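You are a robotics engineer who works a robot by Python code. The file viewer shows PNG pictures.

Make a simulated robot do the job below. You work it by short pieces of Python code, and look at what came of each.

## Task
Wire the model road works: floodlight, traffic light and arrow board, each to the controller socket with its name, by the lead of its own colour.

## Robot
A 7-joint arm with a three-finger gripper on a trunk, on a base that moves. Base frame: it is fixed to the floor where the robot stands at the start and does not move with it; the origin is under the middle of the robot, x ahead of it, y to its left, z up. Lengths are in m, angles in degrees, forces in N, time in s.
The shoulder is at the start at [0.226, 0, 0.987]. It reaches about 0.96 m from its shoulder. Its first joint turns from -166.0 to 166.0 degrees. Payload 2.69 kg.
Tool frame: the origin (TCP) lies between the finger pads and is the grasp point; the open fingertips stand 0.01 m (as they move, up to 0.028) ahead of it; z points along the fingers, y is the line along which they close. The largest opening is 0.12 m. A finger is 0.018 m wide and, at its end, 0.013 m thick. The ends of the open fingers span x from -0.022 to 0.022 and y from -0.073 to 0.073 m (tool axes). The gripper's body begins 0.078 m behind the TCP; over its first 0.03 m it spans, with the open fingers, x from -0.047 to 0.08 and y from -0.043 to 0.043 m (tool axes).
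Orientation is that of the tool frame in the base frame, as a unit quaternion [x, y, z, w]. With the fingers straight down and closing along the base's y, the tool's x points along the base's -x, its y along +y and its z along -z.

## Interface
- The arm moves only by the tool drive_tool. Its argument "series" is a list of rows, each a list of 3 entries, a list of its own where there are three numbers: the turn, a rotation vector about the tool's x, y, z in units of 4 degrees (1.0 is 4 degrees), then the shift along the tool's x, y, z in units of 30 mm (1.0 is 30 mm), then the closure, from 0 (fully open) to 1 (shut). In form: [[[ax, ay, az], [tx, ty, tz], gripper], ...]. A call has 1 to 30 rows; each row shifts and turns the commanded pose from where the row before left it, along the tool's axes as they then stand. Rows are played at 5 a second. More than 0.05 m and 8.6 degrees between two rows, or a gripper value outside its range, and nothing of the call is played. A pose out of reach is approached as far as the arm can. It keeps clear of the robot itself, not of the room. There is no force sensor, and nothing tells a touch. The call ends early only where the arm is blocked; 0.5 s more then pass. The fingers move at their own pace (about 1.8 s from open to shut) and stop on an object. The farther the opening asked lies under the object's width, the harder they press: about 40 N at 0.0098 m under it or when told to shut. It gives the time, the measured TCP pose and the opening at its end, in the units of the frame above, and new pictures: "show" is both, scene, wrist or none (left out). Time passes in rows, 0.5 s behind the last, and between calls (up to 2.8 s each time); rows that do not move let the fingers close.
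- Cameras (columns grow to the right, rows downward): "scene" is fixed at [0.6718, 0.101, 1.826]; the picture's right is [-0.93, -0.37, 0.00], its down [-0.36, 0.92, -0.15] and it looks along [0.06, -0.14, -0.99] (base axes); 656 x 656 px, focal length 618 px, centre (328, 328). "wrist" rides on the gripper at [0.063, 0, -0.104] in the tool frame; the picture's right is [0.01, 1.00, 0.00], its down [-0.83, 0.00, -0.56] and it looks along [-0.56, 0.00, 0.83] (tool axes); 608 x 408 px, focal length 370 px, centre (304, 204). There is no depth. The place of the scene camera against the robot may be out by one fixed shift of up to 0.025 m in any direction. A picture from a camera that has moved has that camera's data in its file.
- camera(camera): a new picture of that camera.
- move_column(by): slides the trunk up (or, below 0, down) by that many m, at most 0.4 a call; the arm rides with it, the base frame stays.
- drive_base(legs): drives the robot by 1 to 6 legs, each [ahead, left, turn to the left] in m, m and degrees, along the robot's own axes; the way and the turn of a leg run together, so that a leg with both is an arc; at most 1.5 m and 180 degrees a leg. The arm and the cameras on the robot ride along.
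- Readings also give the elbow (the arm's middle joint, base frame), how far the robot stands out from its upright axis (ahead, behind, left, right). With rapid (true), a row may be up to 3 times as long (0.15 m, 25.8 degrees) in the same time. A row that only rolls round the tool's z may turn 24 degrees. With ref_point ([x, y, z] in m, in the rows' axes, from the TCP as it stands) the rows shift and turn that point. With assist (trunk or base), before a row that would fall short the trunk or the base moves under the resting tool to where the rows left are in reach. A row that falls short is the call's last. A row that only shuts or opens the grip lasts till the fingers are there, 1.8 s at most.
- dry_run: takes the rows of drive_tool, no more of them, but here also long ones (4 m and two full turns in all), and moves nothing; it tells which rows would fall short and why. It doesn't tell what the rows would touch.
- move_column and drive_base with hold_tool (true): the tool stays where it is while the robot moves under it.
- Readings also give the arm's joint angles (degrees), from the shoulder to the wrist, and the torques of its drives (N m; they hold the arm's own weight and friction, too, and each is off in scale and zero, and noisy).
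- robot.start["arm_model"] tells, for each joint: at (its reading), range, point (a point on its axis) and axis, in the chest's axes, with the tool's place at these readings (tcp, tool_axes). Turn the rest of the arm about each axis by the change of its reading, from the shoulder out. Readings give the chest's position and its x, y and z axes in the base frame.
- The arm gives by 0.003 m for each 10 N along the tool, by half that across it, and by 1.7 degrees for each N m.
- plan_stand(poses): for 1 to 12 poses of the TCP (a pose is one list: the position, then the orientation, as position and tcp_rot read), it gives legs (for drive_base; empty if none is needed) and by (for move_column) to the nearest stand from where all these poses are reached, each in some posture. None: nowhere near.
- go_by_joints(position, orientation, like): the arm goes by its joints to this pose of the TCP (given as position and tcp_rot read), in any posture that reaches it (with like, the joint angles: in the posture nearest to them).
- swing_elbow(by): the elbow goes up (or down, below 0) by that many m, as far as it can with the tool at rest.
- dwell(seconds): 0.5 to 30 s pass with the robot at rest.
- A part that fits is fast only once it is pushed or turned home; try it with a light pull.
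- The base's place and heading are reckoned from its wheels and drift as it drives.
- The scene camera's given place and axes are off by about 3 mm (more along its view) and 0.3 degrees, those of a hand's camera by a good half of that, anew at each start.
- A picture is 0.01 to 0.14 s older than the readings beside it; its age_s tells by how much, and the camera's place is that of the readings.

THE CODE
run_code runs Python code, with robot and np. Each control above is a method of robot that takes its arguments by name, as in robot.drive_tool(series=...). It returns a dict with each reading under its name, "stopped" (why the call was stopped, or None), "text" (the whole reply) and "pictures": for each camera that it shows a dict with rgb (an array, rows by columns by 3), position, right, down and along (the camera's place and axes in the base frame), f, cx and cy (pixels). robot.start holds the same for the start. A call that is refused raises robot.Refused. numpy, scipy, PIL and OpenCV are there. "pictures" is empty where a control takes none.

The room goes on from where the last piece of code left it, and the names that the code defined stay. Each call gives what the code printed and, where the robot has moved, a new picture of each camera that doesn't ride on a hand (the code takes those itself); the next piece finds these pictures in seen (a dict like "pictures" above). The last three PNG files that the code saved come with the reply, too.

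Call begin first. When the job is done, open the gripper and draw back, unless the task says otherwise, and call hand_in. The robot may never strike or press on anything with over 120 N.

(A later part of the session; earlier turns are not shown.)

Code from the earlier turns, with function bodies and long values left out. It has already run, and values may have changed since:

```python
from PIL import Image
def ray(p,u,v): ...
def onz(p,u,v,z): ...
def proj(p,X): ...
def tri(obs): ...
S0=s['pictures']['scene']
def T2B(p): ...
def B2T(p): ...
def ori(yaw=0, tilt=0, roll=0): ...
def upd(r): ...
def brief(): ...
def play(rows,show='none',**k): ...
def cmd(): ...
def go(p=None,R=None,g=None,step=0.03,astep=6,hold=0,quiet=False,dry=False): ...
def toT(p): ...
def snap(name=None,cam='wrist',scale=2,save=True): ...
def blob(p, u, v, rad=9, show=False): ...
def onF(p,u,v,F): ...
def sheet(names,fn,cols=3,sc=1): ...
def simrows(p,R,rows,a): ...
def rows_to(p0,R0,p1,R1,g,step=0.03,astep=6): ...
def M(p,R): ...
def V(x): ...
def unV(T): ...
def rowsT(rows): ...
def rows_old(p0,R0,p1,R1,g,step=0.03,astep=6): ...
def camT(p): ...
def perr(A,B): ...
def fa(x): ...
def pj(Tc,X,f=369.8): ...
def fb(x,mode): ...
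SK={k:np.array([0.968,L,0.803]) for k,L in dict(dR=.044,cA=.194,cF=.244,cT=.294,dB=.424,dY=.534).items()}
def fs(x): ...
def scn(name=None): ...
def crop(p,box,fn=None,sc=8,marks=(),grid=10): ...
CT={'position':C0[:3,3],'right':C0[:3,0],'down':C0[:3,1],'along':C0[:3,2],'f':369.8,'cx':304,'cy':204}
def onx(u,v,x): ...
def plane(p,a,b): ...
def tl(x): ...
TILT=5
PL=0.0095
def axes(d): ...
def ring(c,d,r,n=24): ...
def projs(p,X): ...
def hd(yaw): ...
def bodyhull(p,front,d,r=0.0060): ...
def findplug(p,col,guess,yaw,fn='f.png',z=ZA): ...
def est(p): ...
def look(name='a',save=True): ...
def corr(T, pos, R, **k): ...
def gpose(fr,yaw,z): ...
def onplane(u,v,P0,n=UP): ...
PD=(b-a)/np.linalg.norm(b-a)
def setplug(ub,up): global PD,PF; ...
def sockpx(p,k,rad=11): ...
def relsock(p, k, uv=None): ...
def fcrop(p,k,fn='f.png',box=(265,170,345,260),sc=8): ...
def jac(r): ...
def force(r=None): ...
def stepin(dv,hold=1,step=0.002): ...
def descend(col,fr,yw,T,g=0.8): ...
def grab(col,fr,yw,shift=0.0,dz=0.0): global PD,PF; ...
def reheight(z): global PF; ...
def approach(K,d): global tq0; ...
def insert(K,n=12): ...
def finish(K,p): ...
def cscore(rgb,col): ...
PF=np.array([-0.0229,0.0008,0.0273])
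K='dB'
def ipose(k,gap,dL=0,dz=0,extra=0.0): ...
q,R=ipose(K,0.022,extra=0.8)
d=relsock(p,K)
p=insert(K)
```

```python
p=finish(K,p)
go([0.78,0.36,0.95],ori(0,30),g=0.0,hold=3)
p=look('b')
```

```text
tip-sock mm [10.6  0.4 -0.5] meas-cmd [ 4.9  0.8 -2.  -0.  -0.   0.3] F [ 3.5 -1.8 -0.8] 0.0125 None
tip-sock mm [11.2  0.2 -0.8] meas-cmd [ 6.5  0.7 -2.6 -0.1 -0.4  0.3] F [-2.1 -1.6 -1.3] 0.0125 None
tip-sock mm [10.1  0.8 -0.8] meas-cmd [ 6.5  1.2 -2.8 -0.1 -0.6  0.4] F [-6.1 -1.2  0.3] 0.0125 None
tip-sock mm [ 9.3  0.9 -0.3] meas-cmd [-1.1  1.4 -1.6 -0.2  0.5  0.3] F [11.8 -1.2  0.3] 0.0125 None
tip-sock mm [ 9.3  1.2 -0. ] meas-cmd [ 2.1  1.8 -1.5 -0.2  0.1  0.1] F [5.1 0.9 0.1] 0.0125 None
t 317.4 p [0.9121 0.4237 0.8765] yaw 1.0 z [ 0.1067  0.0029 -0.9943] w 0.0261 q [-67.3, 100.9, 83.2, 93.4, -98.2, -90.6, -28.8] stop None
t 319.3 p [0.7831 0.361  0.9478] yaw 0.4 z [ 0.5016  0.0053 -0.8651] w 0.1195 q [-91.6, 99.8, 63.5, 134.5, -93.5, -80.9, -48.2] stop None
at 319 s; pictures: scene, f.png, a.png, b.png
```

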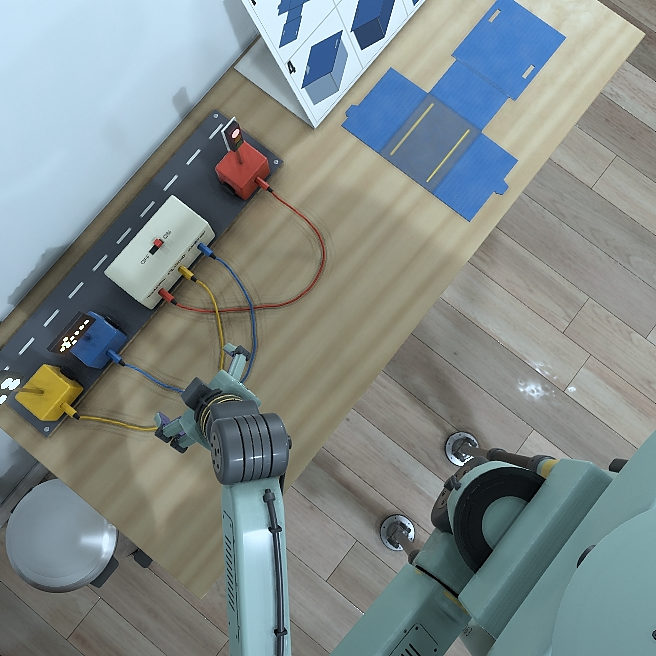

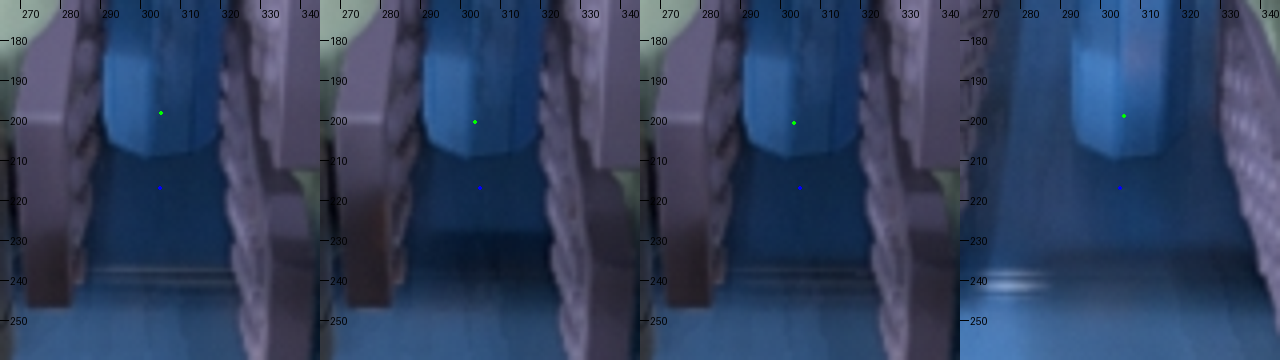

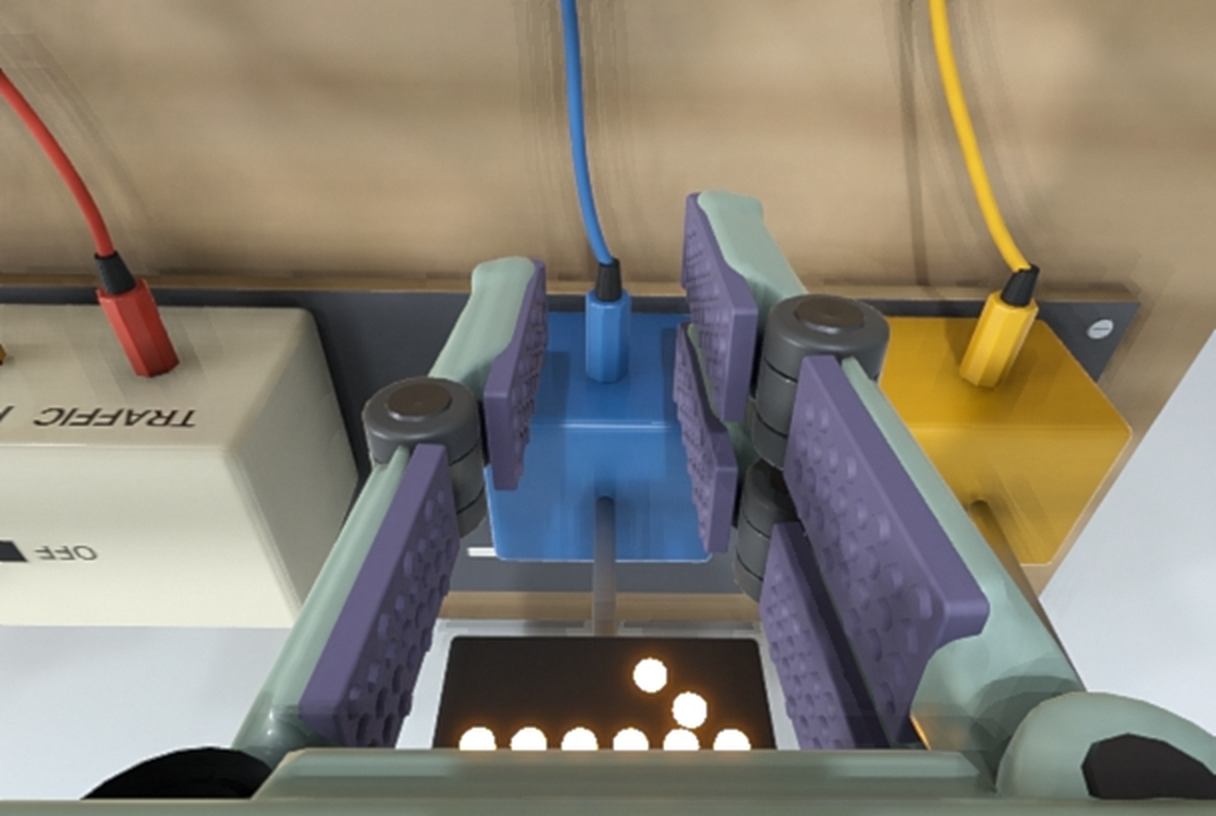

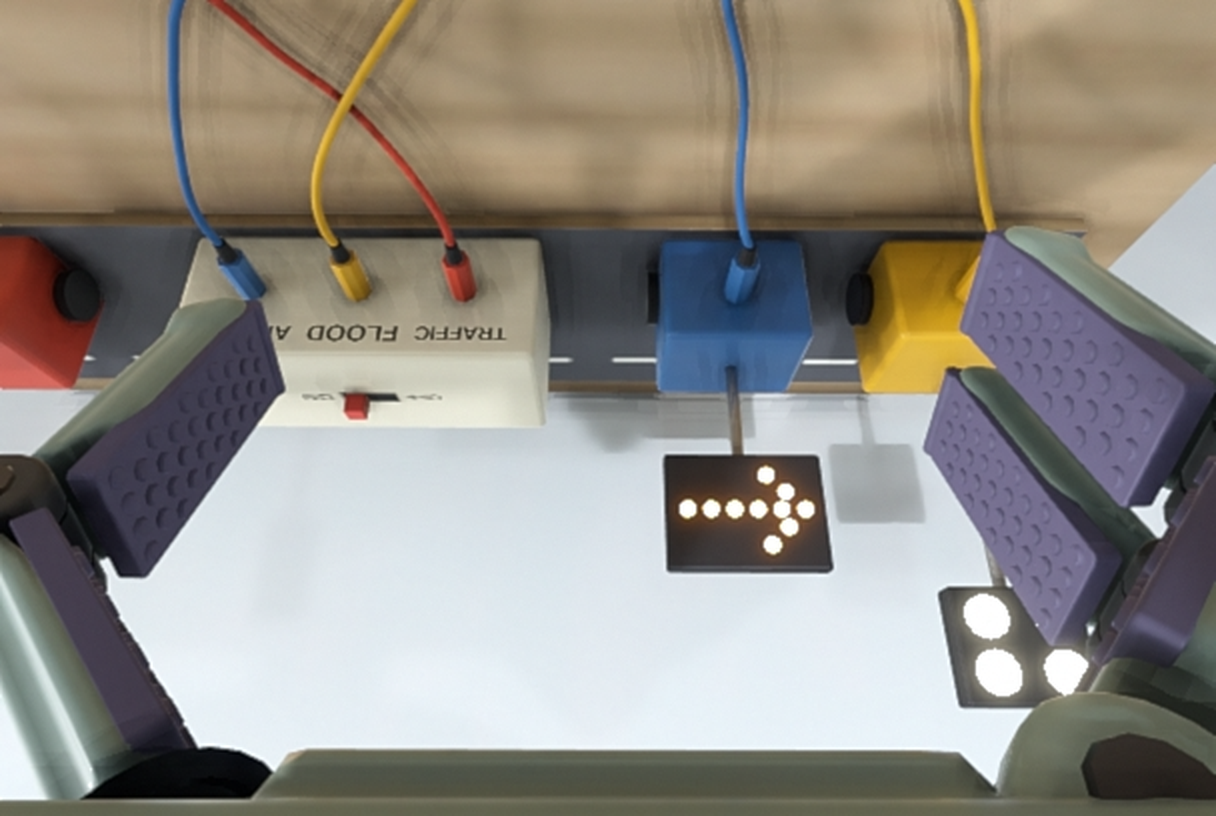

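```python
go([0.86,0.26,0.93],ori(-90,0),quiet=True)
go([0.955,0.24,0.91],ori(-90,0),step=0.02,hold=3); p=look('e1',False)
ims=[]
def pc(p,k):
    uv=proj(p,SK[k]-[0.012,0,0]); print(k,uv); return np.array(crop(p,(int(uv[0])-45,int(uv[1])-25,int(uv[0])+45,int(uv[1])+25),sc=5,grid=0))
ims+=[pc(p,k) for k in ('dR','cA','cF')]
go([0.86,0.26,0.93],ori(-90,0),quiet=True)
go([0.85,0.28,0.93],ori(0,0),quiet=True)
go([0.86,0.29,0.93],ori(90,0),quiet=True)
go([0.955,0.29,0.91],ori(90,0),step=0.02,hold=3); p=look('e2',False)
ims+=[pc(p,k) for k in ('cT','dB','dY')]
Image.fromarray(np.vstack([np.hstack(ims[:3]),np.hstack(ims[3:])])).save('f.png')
sheet(['e1','e2'],'s1.png',cols=2)
go([0.84,0.29,0.94],ori(90,0),quiet=True)
go([0.70,0.50,1.0],ori(0,0),hold=2)
```

```text
t 324.7 p [0.9607 0.2406 0.9078] yaw -89.6 z [ 0.0032 -0.0024 -1.    ] w 0.1195 q [-40.8, 103.0, 81.6, 79.6, -101.5, -100.3, 48.3] stop None
dR [296.9176 317.956 ]
cA [296.9122 163.1264]
cF [296.9094  83.8533]
t 334.7 p [0.9599 0.2929 0.9082] yaw 90.0 z [-0.0012 -0.0016 -1.    ] w 0.1195 q [-46.1, 107.0, 87.0, 79.4, -106.4, -96.0, -125.2] stop None
cT [309.0636  94.2509]
dB [308.2289 263.3879]
dY [307.2094 351.1172]
t 339.6 p [0.7045 0.5005 0.9984] yaw 0.1 z [ 0.0046 -0.0034 -1.    ] w 0.1195 q [-97.5, 107.8, 63.9, 108.9, -116.4, -106.9, -20.3] stop None
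at 340 s; pictures: scene, f.png, s1.png
```

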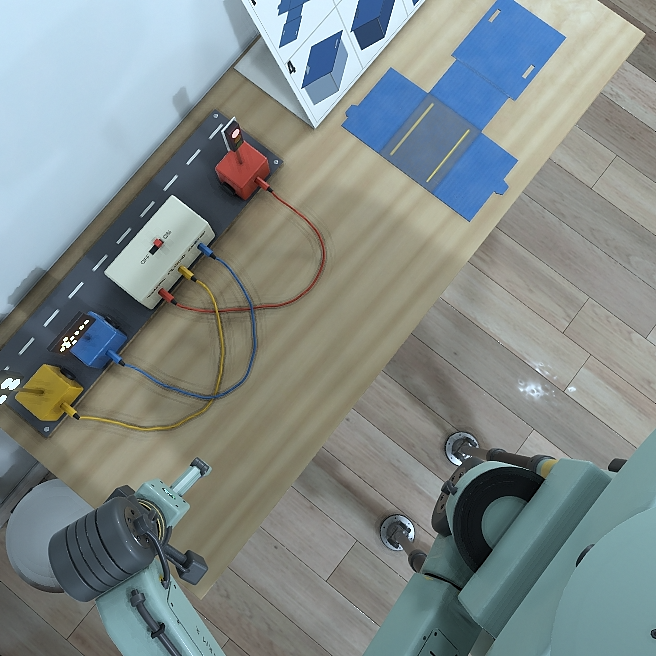

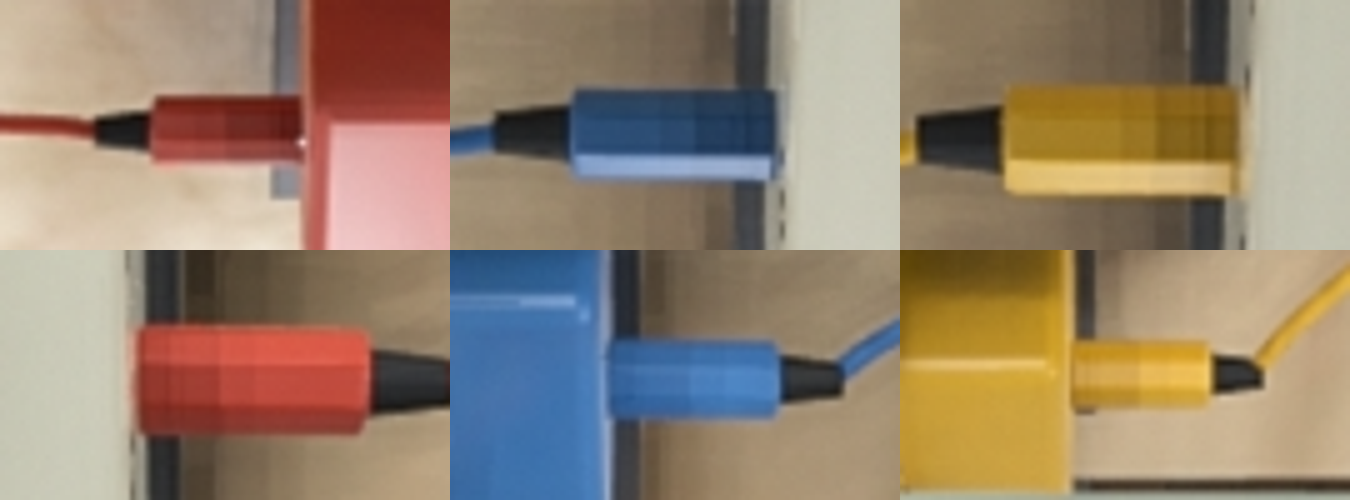

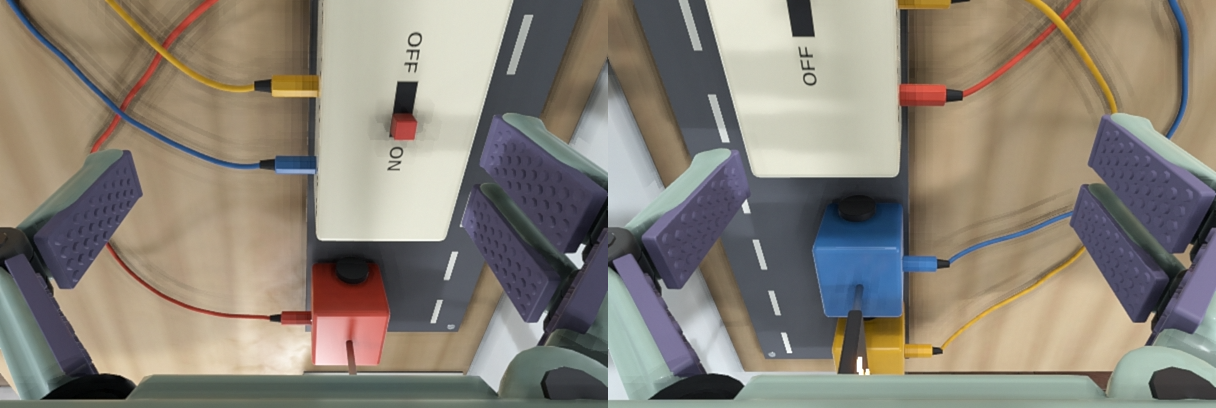

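```python
r=robot.dwell(seconds=5); p=scn('end')
Image.fromarray(np.hstack([np.array(crop(q,(0,90,340,450),sc=2,grid=0)) for q in (S0,p)])).save('f.png')
print(r['gripper_width'],r['position'])
```

```text
0.1195 [0.8207, 0.2697, 0.9985]
at 345 s; pictures: scene, f.png
```

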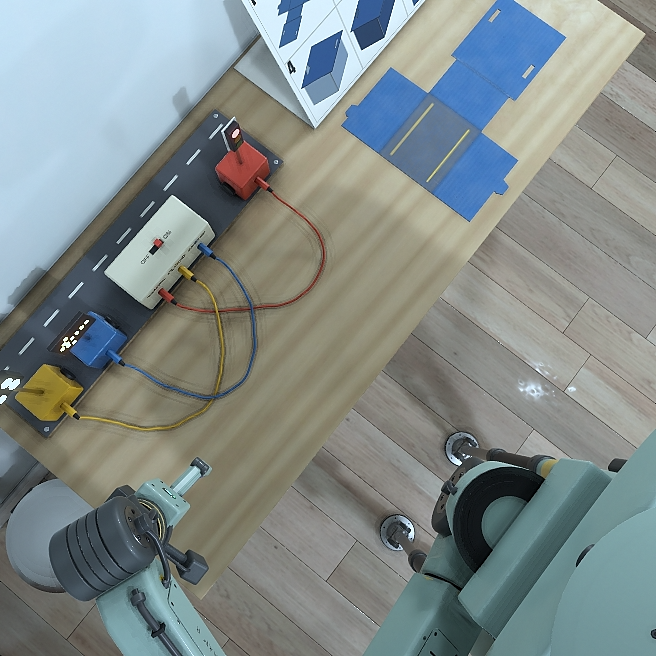

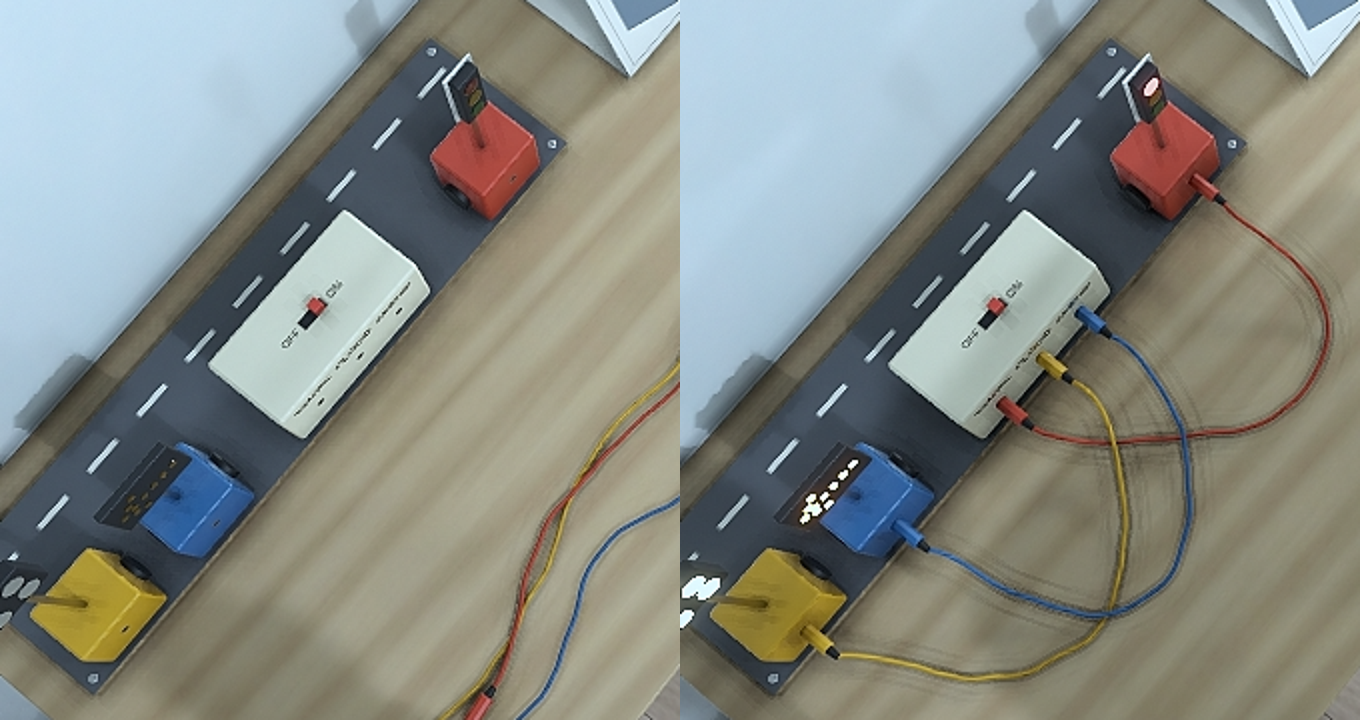

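Request:
hand_in()

```text
Handed in.
```

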